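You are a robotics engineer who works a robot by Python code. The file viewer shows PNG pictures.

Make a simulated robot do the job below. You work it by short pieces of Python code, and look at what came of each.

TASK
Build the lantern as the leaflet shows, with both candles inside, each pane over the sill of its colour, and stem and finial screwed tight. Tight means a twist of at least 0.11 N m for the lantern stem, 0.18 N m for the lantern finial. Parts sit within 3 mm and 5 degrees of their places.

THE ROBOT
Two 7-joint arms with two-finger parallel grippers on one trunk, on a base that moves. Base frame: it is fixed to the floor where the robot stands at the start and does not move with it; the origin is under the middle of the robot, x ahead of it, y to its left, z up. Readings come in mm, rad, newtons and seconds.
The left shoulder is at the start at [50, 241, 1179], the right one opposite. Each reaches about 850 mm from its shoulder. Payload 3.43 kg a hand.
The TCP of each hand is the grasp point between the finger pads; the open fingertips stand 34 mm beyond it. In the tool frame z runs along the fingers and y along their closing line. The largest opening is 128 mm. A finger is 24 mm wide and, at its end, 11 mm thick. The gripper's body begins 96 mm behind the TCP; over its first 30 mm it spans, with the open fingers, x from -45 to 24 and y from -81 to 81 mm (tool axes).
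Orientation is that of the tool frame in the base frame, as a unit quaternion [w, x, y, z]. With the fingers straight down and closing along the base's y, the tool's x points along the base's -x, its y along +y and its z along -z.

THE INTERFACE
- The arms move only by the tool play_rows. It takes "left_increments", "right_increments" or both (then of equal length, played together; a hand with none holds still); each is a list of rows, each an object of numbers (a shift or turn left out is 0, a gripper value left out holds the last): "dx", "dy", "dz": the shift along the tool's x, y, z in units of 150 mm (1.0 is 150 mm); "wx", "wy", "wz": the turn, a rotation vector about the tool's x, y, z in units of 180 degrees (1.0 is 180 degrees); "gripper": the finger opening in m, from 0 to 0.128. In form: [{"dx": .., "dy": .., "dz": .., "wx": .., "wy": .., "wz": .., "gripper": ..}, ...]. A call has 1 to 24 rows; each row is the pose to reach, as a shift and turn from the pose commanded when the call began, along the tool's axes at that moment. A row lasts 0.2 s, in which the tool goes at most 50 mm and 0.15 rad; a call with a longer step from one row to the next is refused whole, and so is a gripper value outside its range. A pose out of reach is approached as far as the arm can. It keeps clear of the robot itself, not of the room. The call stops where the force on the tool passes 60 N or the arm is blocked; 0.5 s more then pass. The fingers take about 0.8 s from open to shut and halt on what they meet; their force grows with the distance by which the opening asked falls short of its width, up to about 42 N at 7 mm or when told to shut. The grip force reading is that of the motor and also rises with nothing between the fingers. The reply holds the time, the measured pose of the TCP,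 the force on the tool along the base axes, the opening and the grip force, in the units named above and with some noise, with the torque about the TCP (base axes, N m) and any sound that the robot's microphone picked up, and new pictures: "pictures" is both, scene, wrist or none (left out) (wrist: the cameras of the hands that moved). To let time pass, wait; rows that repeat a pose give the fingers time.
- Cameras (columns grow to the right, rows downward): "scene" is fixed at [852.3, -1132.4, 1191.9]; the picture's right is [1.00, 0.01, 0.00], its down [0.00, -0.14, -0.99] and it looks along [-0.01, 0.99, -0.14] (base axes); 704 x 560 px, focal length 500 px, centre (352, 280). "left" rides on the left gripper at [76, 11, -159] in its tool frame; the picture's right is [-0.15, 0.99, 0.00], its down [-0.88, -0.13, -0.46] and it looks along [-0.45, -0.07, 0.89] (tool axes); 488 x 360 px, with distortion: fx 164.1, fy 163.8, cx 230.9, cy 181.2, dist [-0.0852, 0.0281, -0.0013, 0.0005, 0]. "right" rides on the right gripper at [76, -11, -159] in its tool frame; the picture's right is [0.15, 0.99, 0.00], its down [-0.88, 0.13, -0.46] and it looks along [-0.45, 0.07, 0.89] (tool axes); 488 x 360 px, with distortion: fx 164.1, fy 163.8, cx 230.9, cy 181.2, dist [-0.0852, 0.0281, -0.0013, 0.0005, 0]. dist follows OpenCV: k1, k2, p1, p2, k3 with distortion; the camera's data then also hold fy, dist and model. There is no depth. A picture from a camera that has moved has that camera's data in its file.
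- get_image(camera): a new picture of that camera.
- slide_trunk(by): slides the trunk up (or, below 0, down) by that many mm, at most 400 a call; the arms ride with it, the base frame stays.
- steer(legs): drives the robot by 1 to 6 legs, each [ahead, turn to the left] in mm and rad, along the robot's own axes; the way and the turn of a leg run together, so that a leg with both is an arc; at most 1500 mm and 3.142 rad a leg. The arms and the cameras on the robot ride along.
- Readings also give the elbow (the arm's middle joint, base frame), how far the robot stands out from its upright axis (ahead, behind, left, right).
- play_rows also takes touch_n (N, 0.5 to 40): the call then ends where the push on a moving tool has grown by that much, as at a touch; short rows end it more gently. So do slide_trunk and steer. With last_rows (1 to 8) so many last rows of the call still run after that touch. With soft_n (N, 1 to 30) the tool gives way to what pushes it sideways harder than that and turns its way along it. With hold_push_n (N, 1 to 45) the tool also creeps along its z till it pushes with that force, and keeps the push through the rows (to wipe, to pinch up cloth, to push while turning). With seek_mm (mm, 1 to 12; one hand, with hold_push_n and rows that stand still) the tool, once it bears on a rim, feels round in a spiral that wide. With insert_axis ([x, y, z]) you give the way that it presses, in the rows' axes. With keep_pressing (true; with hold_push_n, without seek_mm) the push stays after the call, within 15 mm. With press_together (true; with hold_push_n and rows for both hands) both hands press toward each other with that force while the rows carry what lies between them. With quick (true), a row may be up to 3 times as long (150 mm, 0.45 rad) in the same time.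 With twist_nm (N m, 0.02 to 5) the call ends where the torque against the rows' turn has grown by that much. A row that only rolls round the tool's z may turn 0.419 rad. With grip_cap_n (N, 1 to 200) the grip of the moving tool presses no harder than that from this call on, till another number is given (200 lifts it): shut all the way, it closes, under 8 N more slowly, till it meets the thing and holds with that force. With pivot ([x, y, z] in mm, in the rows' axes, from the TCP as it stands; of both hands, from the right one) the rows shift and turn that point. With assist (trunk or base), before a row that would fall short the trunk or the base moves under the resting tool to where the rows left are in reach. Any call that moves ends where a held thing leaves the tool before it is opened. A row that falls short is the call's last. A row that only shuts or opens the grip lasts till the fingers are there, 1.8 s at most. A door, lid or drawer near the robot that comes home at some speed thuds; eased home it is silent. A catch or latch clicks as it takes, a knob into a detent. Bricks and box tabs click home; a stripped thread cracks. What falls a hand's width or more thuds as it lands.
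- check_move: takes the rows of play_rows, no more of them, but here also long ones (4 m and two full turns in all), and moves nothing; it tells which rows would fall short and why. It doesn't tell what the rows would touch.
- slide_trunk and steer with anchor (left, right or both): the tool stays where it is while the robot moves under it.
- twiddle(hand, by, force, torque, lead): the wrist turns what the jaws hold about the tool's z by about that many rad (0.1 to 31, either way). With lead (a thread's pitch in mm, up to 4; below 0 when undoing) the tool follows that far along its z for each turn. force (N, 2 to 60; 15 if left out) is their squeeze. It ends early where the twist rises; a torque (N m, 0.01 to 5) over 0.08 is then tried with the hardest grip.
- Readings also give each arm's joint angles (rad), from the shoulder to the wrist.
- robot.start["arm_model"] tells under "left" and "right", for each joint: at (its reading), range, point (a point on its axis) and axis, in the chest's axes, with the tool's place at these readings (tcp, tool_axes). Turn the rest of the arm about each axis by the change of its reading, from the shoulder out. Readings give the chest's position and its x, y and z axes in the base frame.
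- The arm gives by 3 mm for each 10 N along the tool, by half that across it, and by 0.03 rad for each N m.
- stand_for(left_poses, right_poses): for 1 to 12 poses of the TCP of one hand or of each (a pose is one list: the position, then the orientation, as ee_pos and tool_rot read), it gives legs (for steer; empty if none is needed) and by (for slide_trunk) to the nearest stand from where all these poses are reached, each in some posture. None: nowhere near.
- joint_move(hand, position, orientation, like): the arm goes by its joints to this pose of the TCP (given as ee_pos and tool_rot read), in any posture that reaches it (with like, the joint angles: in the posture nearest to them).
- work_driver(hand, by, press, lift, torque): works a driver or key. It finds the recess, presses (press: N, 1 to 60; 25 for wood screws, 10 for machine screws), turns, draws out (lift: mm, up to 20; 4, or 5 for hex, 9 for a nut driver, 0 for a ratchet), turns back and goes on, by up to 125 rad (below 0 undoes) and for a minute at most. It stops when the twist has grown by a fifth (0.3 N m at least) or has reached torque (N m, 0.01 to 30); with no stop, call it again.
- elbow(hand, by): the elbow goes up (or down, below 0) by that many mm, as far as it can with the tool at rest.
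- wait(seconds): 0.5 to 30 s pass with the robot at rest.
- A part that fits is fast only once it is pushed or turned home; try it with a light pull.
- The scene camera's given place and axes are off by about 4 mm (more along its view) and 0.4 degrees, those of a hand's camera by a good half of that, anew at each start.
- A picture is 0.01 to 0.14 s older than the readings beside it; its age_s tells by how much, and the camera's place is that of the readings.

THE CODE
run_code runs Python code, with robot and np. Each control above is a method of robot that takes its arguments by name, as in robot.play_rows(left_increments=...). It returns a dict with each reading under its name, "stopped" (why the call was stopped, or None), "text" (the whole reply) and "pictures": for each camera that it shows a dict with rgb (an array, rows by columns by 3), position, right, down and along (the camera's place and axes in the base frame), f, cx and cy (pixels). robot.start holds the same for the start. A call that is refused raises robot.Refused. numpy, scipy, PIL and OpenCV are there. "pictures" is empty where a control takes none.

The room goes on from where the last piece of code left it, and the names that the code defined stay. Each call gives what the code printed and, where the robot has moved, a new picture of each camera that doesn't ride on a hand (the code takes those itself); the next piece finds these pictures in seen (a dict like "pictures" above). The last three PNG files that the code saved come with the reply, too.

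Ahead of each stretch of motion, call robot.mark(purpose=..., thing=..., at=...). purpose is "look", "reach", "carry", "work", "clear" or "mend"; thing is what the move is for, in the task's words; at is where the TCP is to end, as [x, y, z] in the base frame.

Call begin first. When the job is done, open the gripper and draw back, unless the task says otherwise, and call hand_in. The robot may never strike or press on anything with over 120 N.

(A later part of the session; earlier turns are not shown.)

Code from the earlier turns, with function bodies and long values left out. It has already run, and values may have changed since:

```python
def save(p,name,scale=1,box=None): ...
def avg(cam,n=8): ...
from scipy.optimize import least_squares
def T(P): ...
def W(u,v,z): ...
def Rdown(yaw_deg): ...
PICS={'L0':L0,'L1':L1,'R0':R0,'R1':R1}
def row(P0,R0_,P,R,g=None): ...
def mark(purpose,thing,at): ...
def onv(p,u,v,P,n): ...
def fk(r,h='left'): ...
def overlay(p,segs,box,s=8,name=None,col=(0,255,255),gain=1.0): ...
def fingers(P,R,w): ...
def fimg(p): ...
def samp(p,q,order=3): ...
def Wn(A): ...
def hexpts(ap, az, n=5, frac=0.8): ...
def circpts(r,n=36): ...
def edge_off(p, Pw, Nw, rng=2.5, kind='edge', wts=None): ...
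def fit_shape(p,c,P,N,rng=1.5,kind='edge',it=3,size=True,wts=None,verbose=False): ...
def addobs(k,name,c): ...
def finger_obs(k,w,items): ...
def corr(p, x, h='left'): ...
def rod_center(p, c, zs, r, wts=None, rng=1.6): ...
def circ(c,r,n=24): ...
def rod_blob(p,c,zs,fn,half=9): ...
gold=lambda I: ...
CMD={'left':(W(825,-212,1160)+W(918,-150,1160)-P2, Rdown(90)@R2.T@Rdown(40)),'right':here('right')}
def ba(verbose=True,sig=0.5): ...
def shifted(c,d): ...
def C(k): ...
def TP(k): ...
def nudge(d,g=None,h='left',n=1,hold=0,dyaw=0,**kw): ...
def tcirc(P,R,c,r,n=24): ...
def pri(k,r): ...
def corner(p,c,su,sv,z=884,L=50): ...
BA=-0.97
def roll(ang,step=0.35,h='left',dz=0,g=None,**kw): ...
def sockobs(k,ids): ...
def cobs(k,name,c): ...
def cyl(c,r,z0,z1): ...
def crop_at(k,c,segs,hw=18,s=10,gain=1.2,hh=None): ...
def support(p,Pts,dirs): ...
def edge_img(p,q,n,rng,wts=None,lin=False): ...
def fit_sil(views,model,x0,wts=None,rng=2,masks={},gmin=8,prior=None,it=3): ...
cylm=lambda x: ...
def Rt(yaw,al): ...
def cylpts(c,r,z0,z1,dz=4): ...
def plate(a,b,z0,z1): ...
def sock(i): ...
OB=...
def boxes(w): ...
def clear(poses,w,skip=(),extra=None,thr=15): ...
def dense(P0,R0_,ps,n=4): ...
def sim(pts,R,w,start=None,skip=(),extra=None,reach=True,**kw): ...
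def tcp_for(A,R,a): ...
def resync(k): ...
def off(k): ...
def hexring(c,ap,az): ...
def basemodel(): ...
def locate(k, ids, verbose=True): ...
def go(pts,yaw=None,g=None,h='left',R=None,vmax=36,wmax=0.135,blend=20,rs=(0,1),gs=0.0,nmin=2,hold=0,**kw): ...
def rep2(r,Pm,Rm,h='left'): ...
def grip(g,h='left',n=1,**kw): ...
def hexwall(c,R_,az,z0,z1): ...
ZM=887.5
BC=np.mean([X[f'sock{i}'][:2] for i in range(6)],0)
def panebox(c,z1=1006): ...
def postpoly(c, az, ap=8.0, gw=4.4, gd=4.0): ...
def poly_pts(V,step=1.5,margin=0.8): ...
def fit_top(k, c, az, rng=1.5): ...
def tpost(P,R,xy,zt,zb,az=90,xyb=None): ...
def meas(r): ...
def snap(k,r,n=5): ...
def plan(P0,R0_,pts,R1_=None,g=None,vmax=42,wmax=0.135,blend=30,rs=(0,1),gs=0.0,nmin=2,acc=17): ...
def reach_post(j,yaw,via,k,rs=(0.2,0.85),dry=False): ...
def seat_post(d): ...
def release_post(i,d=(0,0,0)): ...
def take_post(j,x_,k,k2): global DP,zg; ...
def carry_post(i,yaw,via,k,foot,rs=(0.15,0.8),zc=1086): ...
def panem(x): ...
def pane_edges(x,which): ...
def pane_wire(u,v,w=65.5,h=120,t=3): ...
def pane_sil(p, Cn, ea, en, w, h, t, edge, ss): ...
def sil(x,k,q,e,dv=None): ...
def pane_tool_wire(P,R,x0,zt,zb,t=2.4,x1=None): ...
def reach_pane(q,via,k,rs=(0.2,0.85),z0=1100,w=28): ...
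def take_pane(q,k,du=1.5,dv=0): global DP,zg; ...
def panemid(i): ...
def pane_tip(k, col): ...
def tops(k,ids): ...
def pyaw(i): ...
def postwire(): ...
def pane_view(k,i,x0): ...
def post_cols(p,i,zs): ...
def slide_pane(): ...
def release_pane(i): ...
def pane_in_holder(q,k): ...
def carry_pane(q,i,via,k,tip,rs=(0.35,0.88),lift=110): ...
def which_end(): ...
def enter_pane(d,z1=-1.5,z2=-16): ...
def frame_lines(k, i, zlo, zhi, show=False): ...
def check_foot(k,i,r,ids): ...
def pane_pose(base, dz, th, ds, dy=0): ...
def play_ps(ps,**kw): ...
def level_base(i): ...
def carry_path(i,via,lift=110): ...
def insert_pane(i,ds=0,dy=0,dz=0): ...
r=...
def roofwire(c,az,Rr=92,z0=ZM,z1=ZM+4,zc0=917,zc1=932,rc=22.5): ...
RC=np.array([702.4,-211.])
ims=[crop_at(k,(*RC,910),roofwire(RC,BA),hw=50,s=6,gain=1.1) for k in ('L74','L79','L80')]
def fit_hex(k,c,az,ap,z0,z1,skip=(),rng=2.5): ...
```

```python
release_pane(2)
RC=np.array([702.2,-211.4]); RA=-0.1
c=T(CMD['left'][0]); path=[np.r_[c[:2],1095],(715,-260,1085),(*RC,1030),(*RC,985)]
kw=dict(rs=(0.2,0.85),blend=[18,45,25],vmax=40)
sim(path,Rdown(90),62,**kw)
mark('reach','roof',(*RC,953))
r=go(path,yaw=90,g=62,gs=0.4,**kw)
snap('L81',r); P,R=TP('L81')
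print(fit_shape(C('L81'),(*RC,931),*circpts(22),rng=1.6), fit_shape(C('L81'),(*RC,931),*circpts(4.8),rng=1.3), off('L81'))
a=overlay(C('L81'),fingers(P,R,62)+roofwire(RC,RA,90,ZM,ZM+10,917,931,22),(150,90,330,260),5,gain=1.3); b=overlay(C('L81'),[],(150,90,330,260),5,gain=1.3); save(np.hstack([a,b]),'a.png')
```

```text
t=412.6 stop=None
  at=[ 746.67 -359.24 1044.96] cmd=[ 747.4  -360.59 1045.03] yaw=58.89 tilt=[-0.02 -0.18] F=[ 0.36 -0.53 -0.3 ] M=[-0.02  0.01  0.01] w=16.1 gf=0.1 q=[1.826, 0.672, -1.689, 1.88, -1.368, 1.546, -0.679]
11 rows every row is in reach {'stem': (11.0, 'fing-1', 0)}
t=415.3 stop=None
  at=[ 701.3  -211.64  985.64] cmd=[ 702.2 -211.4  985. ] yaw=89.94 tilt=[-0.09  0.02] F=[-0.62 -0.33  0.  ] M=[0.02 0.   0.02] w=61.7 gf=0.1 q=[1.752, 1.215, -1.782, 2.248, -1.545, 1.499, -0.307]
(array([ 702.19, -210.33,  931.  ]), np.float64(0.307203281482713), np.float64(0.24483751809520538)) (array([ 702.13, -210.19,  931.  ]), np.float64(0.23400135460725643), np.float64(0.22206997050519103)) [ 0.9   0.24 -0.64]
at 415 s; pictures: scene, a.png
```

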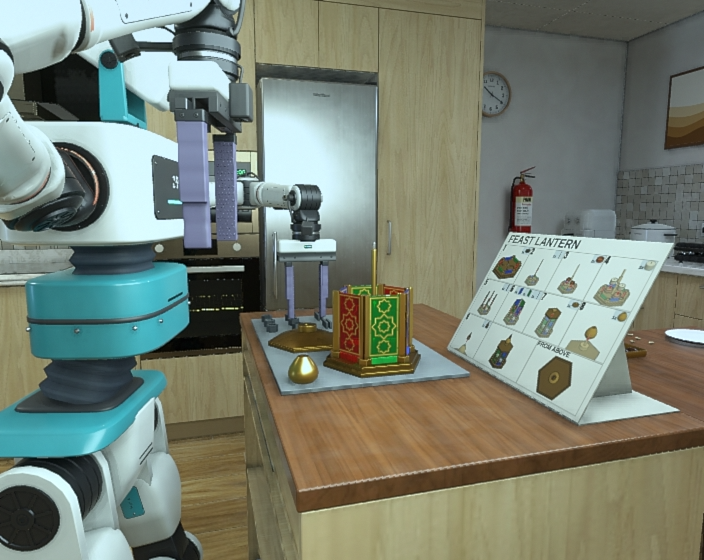

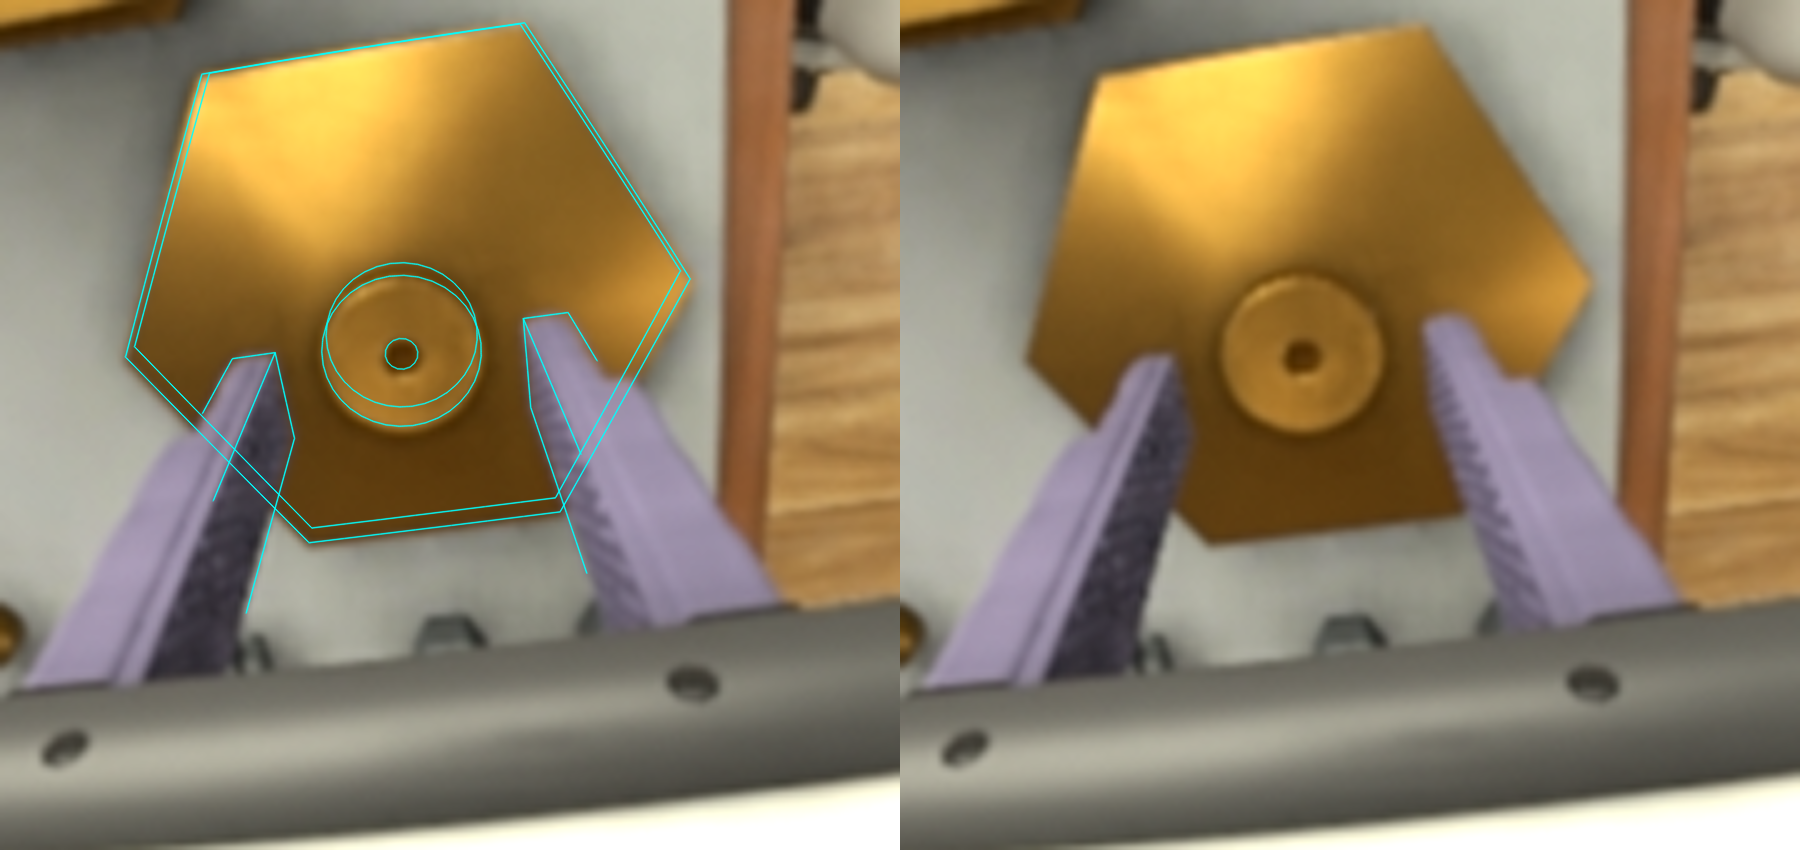

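```python
o=off('L81')*0.6
r=go([np.r_[702.2,-210.7,975]+o,np.r_[702.2,-210.7,953]+o],vmax=14,blend=4,g=54,touch_n=6)
if not r['stopped']:
    r=grip(0,grip_cap_n=200)
    snap('L82',r); P,R=TP('L82'); zg=T(P)[2]
    for z in (931,932.5):
        cc,dr,e=fit_shape(C('L82'),(*RC,z),*circpts(4.8),rng=1.8); print(z,cc,dr,e,R.T@(W(*cc)-P))
    print(fit_hex('L82',RC,0,78,ZM,ZM+10,()))
    a=overlay(C('L82'),fingers(P,R,44)+roofwire(cc[:2],RA,90,ZM,ZM+10,917,931,22),(150,90,330,260),5,gain=1.3); b=overlay(C('L82'),[],(150,90,330,260),5,gain=1.3); save(np.hstack([a,b]),'a.png')
    PICS['S82']=avg('scene',6); save(overlay(C('S82'),[],(260,300,345,360),14,gain=1.3),'b.png')
```

```text
t=417.0 stop=None
  at=[ 701.92 -210.19  953.39] cmd=[ 702.74 -210.56  952.62] yaw=89.93 tilt=[-0.01  0.09] F=[-1.65  0.08  0.  ] M=[-0.02 -0.   -0.02] w=53.5 gf=0.0 q=[1.676, 1.211, -1.817, 2.239, -1.632, 1.431, -0.305]
t=418.0 stop=None
  at=[ 701.78 -210.05  953.46] cmd=[ 702.74 -210.56  952.62] yaw=89.88 tilt=[0.04 0.05] F=[ 1.71 -0.2   2.1 ] M=[ 0.06 -0.31  0.05] w=42.7 gf=41.3 q=[1.676, 1.213, -1.817, 2.241, -1.632, 1.431, -0.305]
931 [ 701.9  -209.62  931.  ] 0.40475619632169424 0.2190719502622711 [-0.41 -0.11 22.46]
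932.5 [ 701.81 -210.25  932.5 ] 0.361419172295164 0.216414678051387 [ 0.21 -0.02 20.96]
(array([ 701.99, -210.06]), np.float64(-0.04), np.float64(78.95), 0.42)
at 418 s; pictures: scene, a.png, b.png
```

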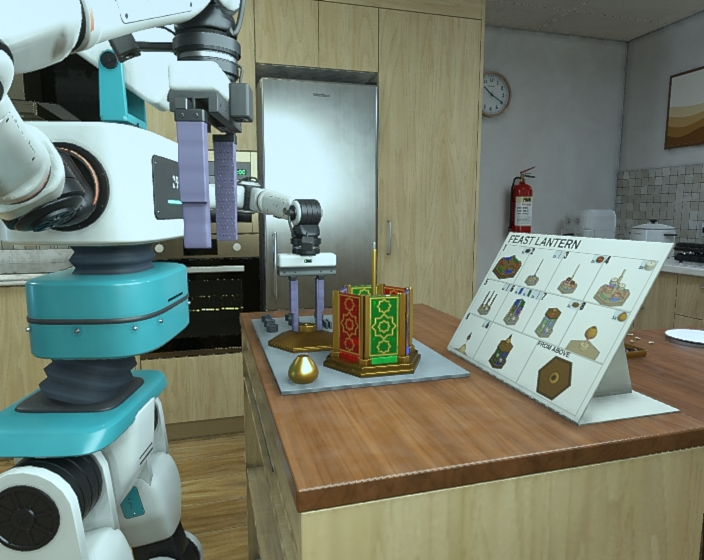

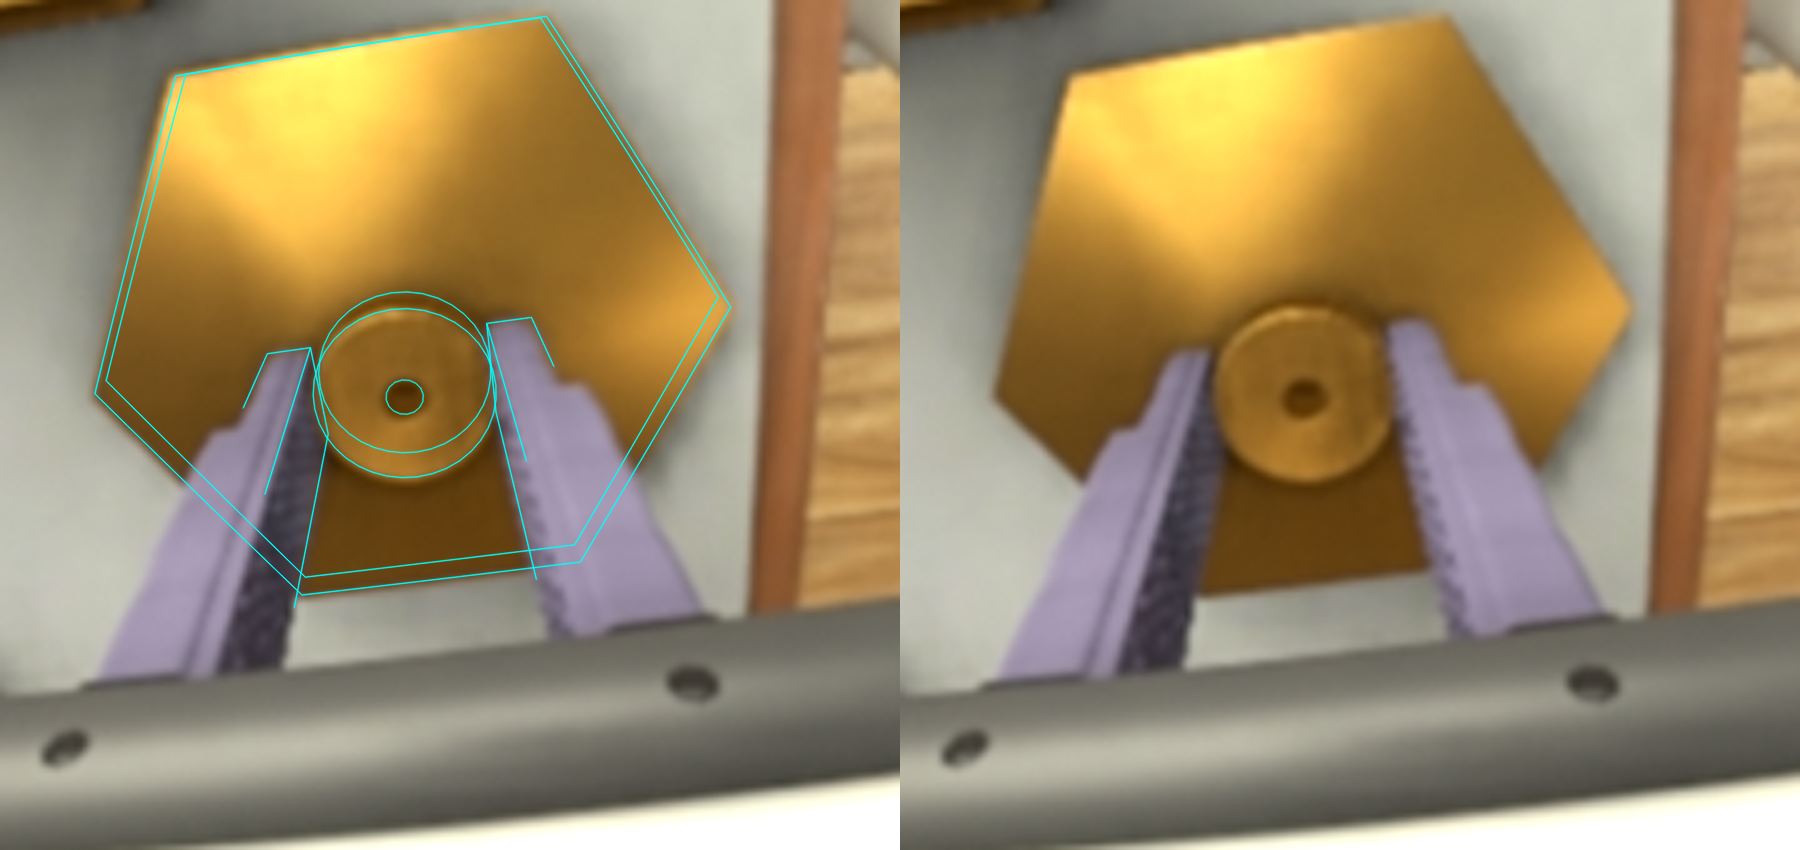

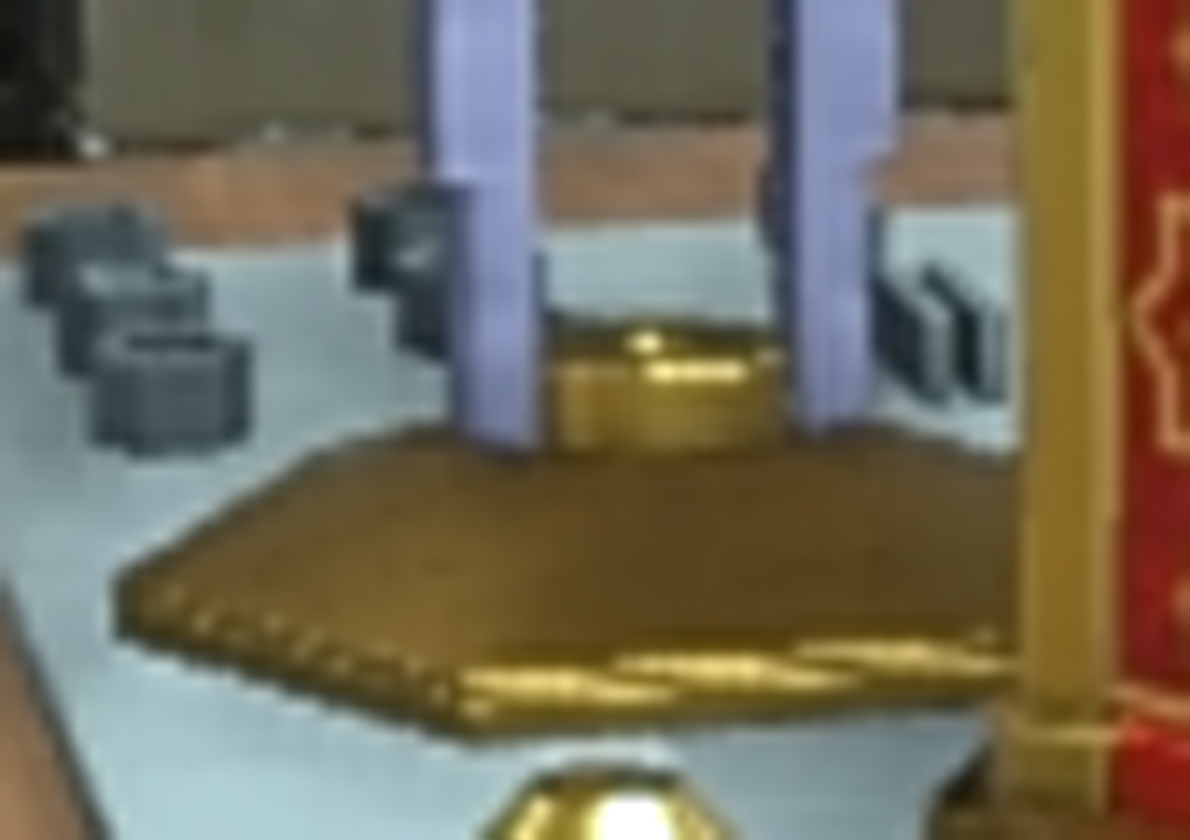

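```python
DR=zg-ZM; del OB['roof']
stemw=lambda c:[circ((*c,z),r_,16) for z,r_ in ((1120,4),(1131,2.5))]+[Wn(np.array([(*c,1000),(*c,1131)]))]
ims=[crop_at(k,(*BC,1125),stemw(BC),hw=10,s=16,gain=1.0) for k in ('L57','L61','L66','L74','L77')]
ims2=[crop_at(k,(*BC,1125),[],hw=10,s=16,gain=1.0) for k in ('L57','L61','L66','L74','L77')]
save(np.vstack([np.hstack(ims),np.hstack(ims2)]),'a.png')
save(np.hstack([crop_at('S82',(*BC,1115),stemw(BC),hw=10,hh=18,s=20),crop_at('S82',(*BC,1115),[],hw=10,hh=18,s=20)]),'b.png')
c=T(CMD['left'][0]); zc=1131+14+DR
path=[c+[0,0,70],(765,-225,zc),(*BC,zc),(*BC,1131+5+DR)]
kw=dict(blend=[45,45,10],vmax=34)
sim(path,Rdown(88.96),43,extra={'roof':([-79,-91,30],[79,91,DR])},**kw)
```

```text
16 rows every row is in reach {'stem': (6.0, 'roof', 63)}
at 418 s; pictures: scene, a.png, b.png
```

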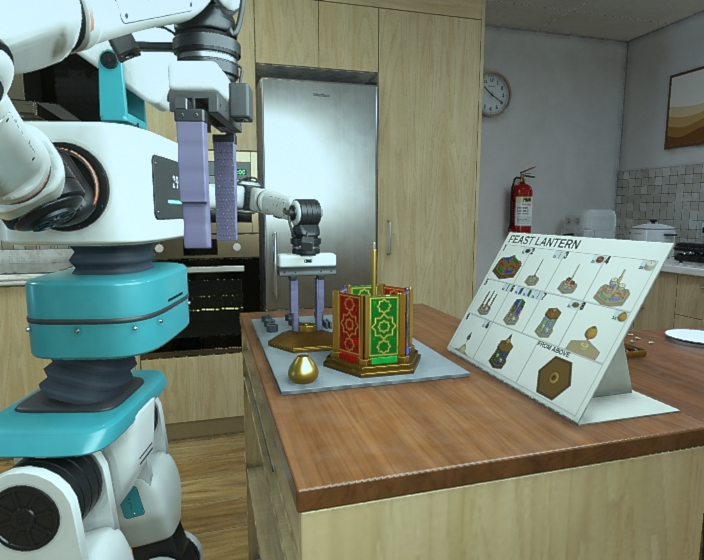

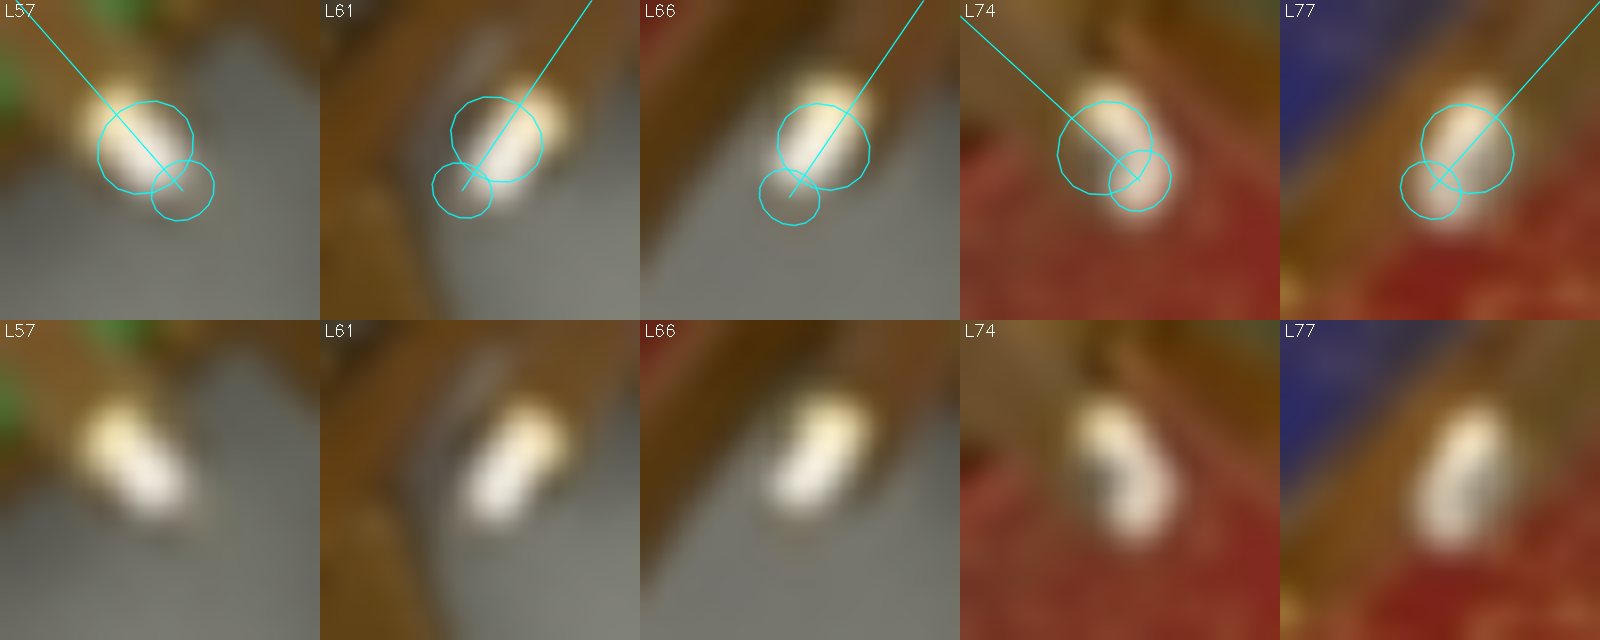

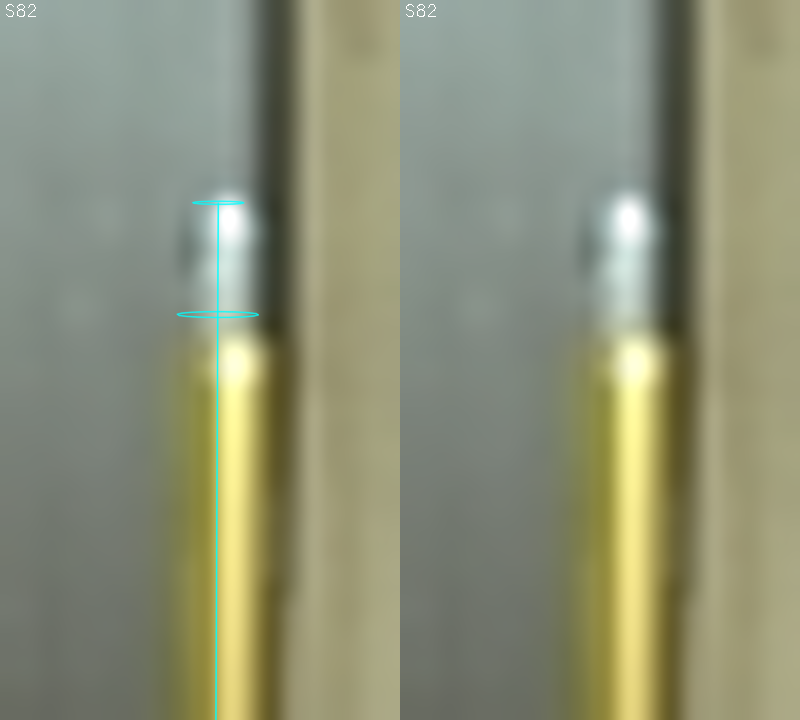

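```python
mark('carry','roof',(*BC,1096))
r=go(path,yaw=88.96,**kw)
snap('L83',r); P,R=TP('L83')
cc=T(P+R@[0,0,21.5]); cc2,dr,e=fit_shape(C('L83'),cc,*circpts(5.1),rng=1.8); print('hole',cc2,R.T@(W(*cc2)-P))
zb=T(P+R@[0,0,DR])[2]; print('roof bottom',zb, fit_hex('L83',cc[:2],BA,78.9,zb,zb+10,()))
a=overlay(C('L83'),roofwire(cc[:2],BA,91,zb,zb+10,zb+30,zb+44.5,22),(150,60,330,260),5,gain=1.3); b=overlay(C('L83'),[],(150,60,330,260),5,gain=1.3); save(np.hstack([a,b]),'a.png')
PICS['S83']=avg('scene',6); save(crop_at('S83',(*BC,1130),stemw(BC)+roofwire(cc[:2],BA,91,zb,zb+10,zb+30,zb+44.5,22),hw=55,hh=40,s=12),'b.png')
```

```text
t=421.6 stop=None
  at=[ 801.6  -396.09 1202.06] cmd=[ 802.04 -396.06 1201.96] yaw=88.92 tilt=[-0.04 -0.04] F=[-0.41  1.06 -1.2 ] M=[ 0.01 -0.02 -0.04] w=42.7 gf=42.0 q=[2.128, 0.414, -1.724, 1.337, -1.091, 1.761, -0.422]
hole [ 801.6  -396.2  1180.56] [ 0.1  -0.02 21.5 ]
roof bottom 1136.1048388154106 (array([ 801.73, -396.16]), np.float64(-0.97), np.float64(78.72), 0.32)
at 422 s; pictures: scene, a.png, b.png
```

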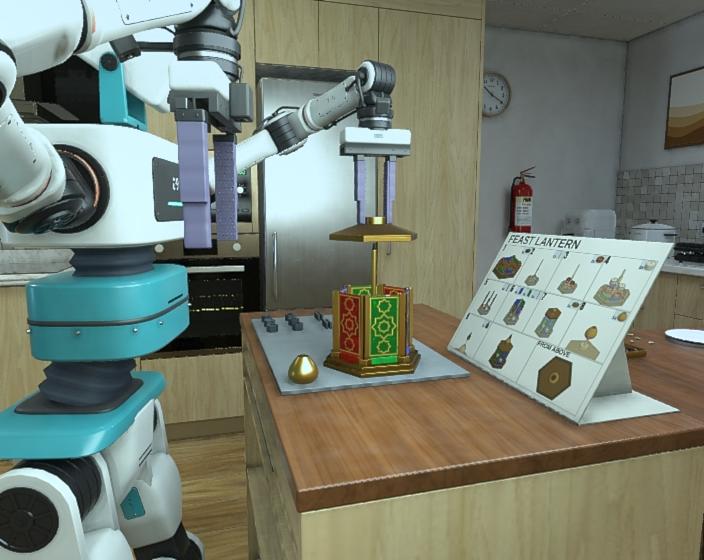

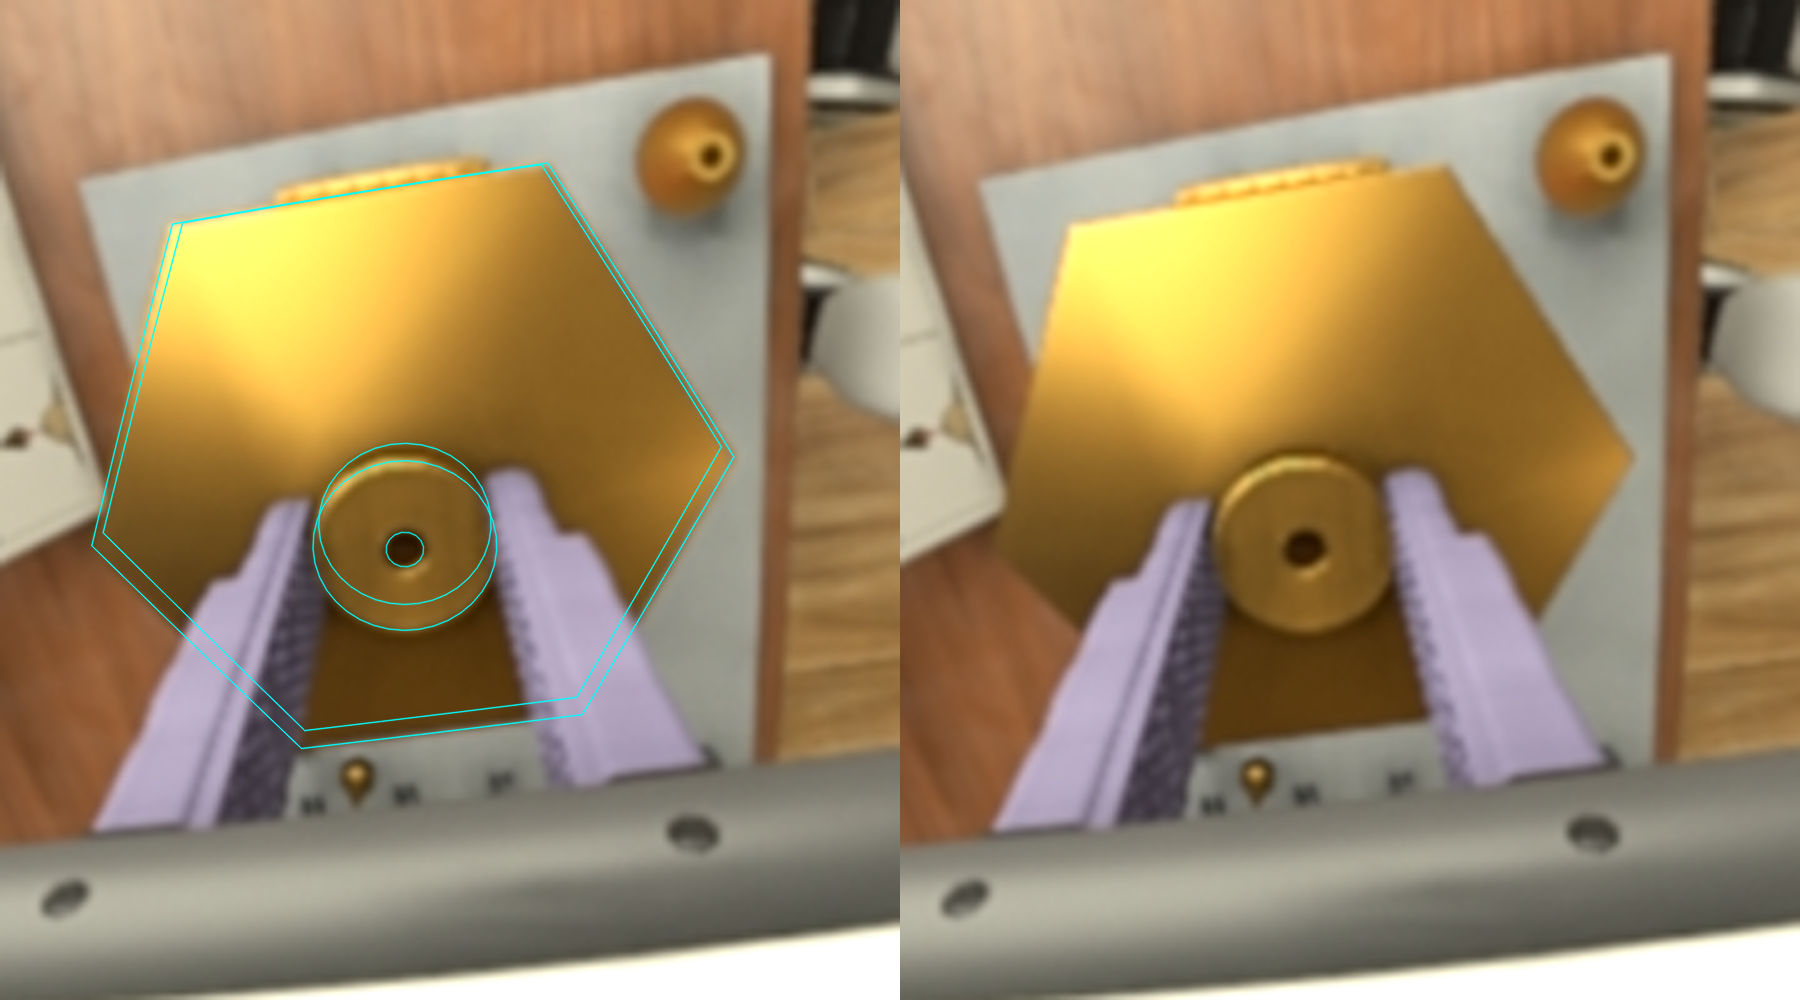

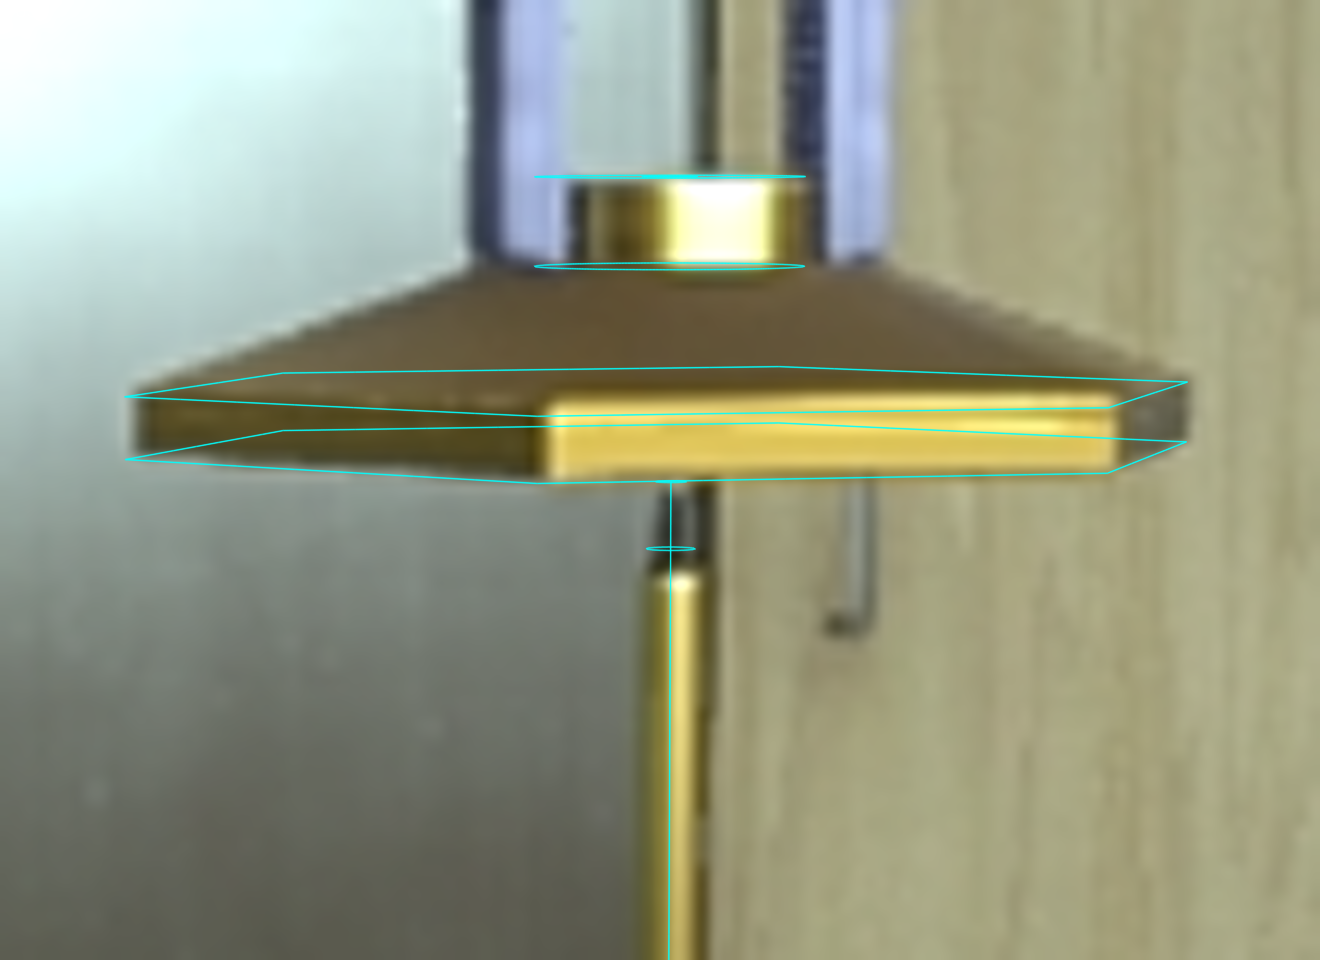

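```python
c=T(CMD['left'][0])
r=go([np.r_[c[:2]+[0.2,0],1044+DR]],vmax=6,touch_n=4)
snap('L84',r); P,R=TP('L84'); zb=T(P+R@[0,0,DR])[2]; print('roof bottom',zb); cc=T(P+R@[0,0,21.5])
print(fit_hex('L84',cc[:2],BA,78.9,zb,zb+10,()))
a=overlay(C('L84'),roofwire(cc[:2],BA,91,zb,zb+10,zb+30,zb+44.5,22),(150,60,330,260),5,gain=1.3); b=overlay(C('L84'),[],(150,60,330,260),5,gain=1.3); save(np.hstack([a,b]),'a.png')
PICS['S84']=avg('scene',6); save(crop_at('S84',(*BC,zb+20),[],hw=55,hh=40,s=12),'b.png')
```

```text
t=425.7 stop=None
  at=[ 801.84 -396.17 1109.67] cmd=[ 802.24 -396.06 1109.96] yaw=88.87 tilt=[-0.06  0.15] F=[ 0.38  2.29 -1.9 ] M=[ 0.07 -0.07  0.  ] w=42.7 gf=42.4 q=[2.007, 0.471, -1.798, 1.511, -1.185, 1.58, -0.354]
roof bottom 1043.7132968017454
(array([ 801.89, -396.1 ]), np.float64(-0.98), np.float64(78.82), 0.56)
at 426 s; pictures: scene, a.png, b.png
```

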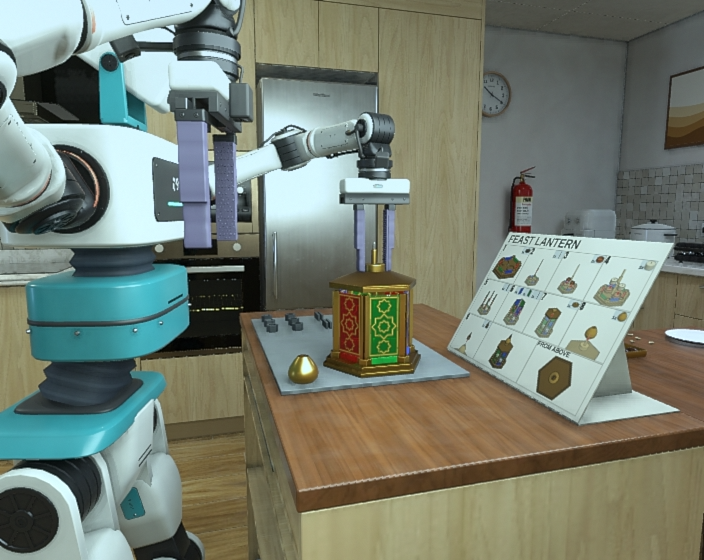

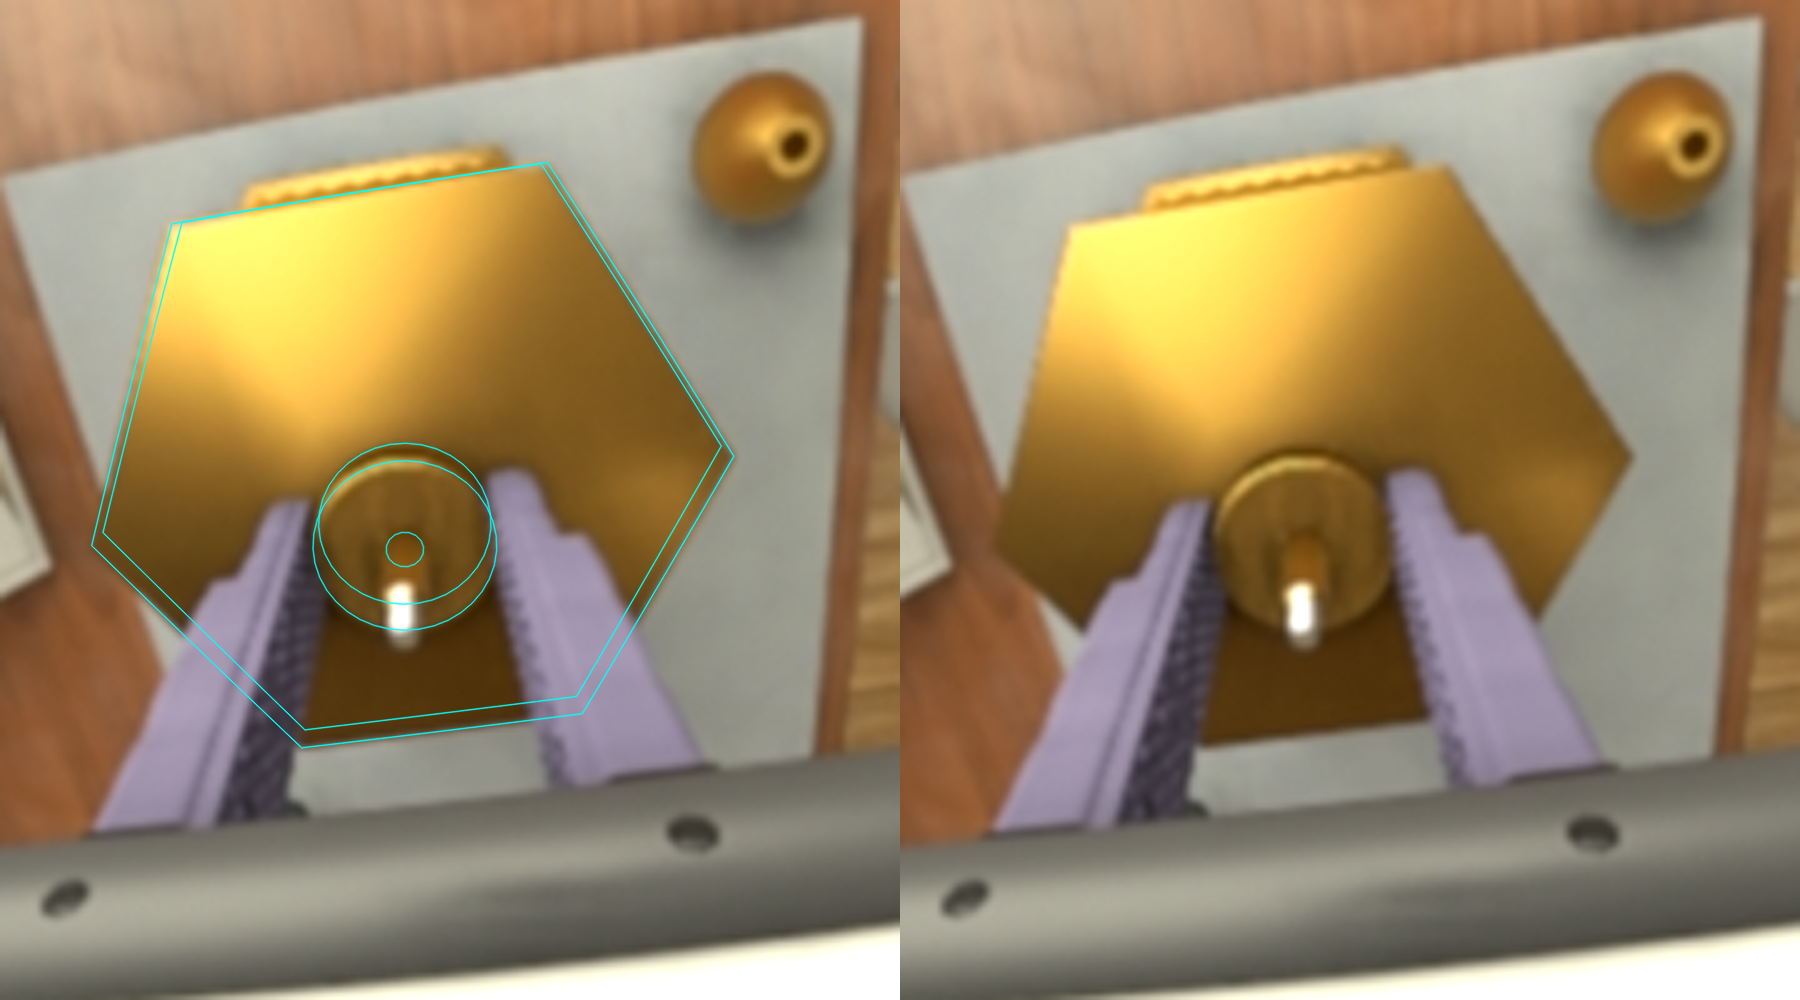

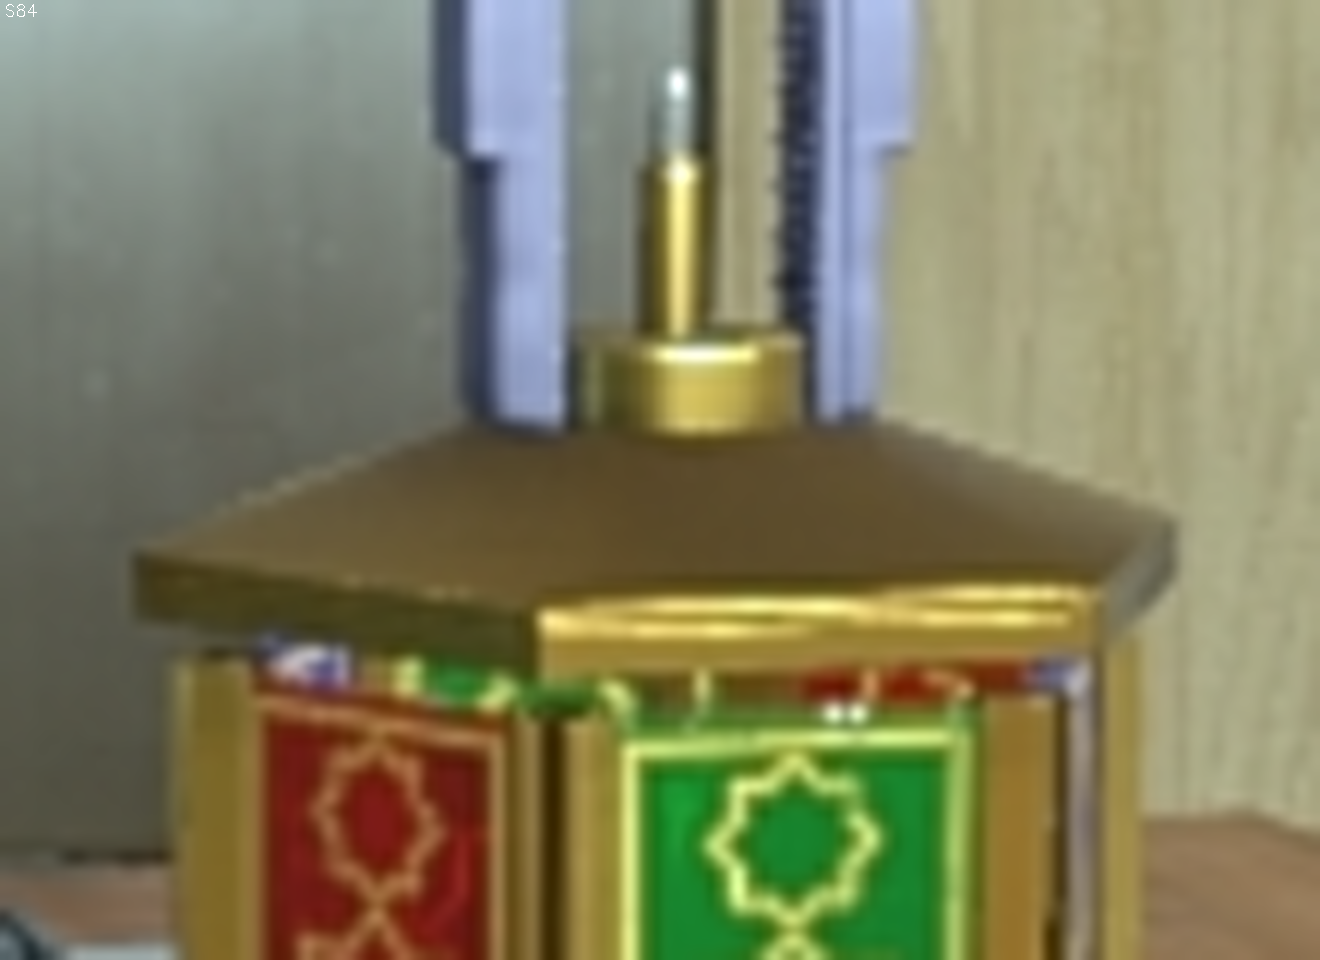

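```python
c=T(CMD['left'][0])
r=go([c+[0,0.5,-3],c+[0,0.5,-22]],vmax=2.5,blend=1,touch_n=6)
snap('L85',r); P,R=TP('L85'); zb=T(P+R@[0,0,DR])[2]; print('roof bottom',zb); print(r['text'])
PICS['S85']=avg('scene',6); save(crop_at('S85',(*BC,zb+20),[],hw=55,hh=40,s=12),'b.png')
```

```text
t=428.0 stop=stopped in row 9 (left hand): the force on the tool changed by as much as was asked; the comman
  at=[ 801.2  -395.51 1095.63] cmd=[ 802.24 -395.56 1095.6 ] yaw=88.94 tilt=[-0.02  0.03] F=[ 0.68 -0.52 -0.5 ] M=[-0.01 -0.07  0.02] w=42.6 gf=42.0 q=[1.984, 0.482, -1.805, 1.534, -1.206, 1.552, -0.346]
roof bottom 1029.669201621089
t: 428.0
left_ee_pos: [881.0, -146.8, 1096.6]
left_tool_rot: [0.001, 0.796, -0.605, 0.0]
left_wrist_force: [0.8, -0.3, -0.5]
left_ft_torque: [0.01, -0.07, 0.02]
left_grip_width: 42.6
left_gripper_force: 42.0
left_joint angles: [1.984, 0.482, -1.805, 1.534, -1.206, 1.552, -0.346]
left_elbow: [692.1, 85.9, 1326.5]
right_ee_pos: [690.1, -573.0, 1190.6]
right_tool_rot: [0.0, -0.027, 1.0, 0.0]
right_wrist_force: [-0.2, -0.1, -0.5]
right_ft_torque: [-0.02, 0.01, 0.01]
right_grip_width: 128.0
right_gripper_force: 0.0
right_joint angles: [2.11, 1.234, -1.344, 2.217, 2.206, -2.014, 1.154]
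right_elbow: [580.9, -815.7, 1285.3]
left joints allow a turn about the tool's z of: [2.618, -3.665]
trunk travel left (down, up): [-391.0, 10.0]
robot x, y, heading: [399.6, -292.9, 0.056]
stands out: [557.0, 280.0, 435.0, 591.0]
chest position: [399.1, -296.9, 1220.1]
chest axes: [[0.9986, 0.0526, 0.0001], [-0.0526, 0.9986, 0.0], [-0.0001, 0.0, 1.0]]
stops so far: 1
stopped in row 9 (left hand): the force on the tool changed by as much as was asked; the commanded pose now lies on the row's line, as far along as the tool got
at 428 s; pictures: scene, b.png
```

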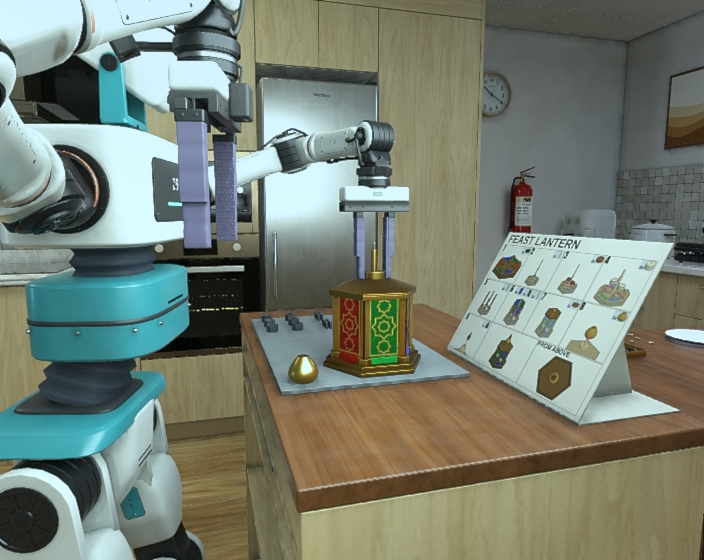

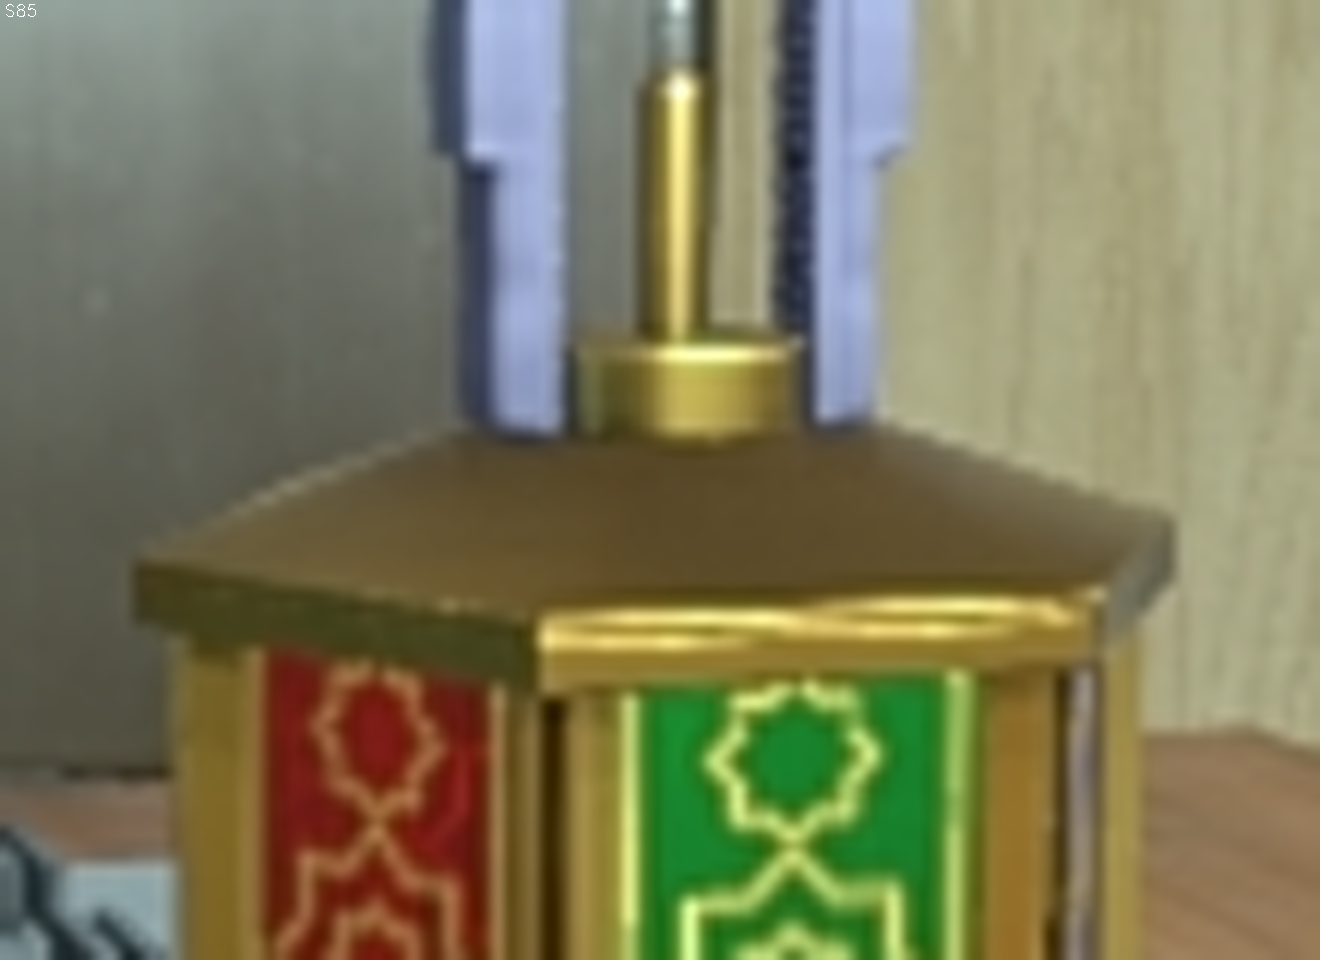

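```python
mark('work','roof',(*BC,1095))
r=nudge((0,0,-4.5),vmax=2.3,hold=2); print('roof bottom',T(meas(r)[0])[2]-DR)
PICS['S86']=avg('scene',10)
DC=np.array([641.,-466.])
a=crop_at('S86',(*DC,912),[circ((*DC,z),rr,32) for z,rr in ((ZM,15),(ZM+18,27),(ZM+48,10))],hw=20,s=20,gain=1.1); b=crop_at('S86',(*DC,912),[],hw=20,s=20,gain=1.1); save(np.hstack([a,b]),'a.png')
save(np.hstack([crop_at(k,(*DC,912),[circ((*DC,z),rr,32) for z,rr in ((ZM+18,27),(ZM+48,10),(ZM+48,5))],hw=24,s=10,gain=1.1) for k in ('L66','L85','L74')]),'b.png')
```

```text
t=429.0 stop=None
  at=[ 801.13 -395.58 1095.68] cmd=[ 802.24 -395.56 1091.1 ] yaw=88.93 tilt=[-0.01  0.03] F=[0.76 0.08 5.  ] M=[ 0.05 -0.01 -0.04] w=42.6 gf=41.8 q=[1.983, 0.482, -1.805, 1.534, -1.206, 1.552, -0.346]
roof bottom 1029.72614233256
at 429 s; pictures: scene, a.png, b.png
```

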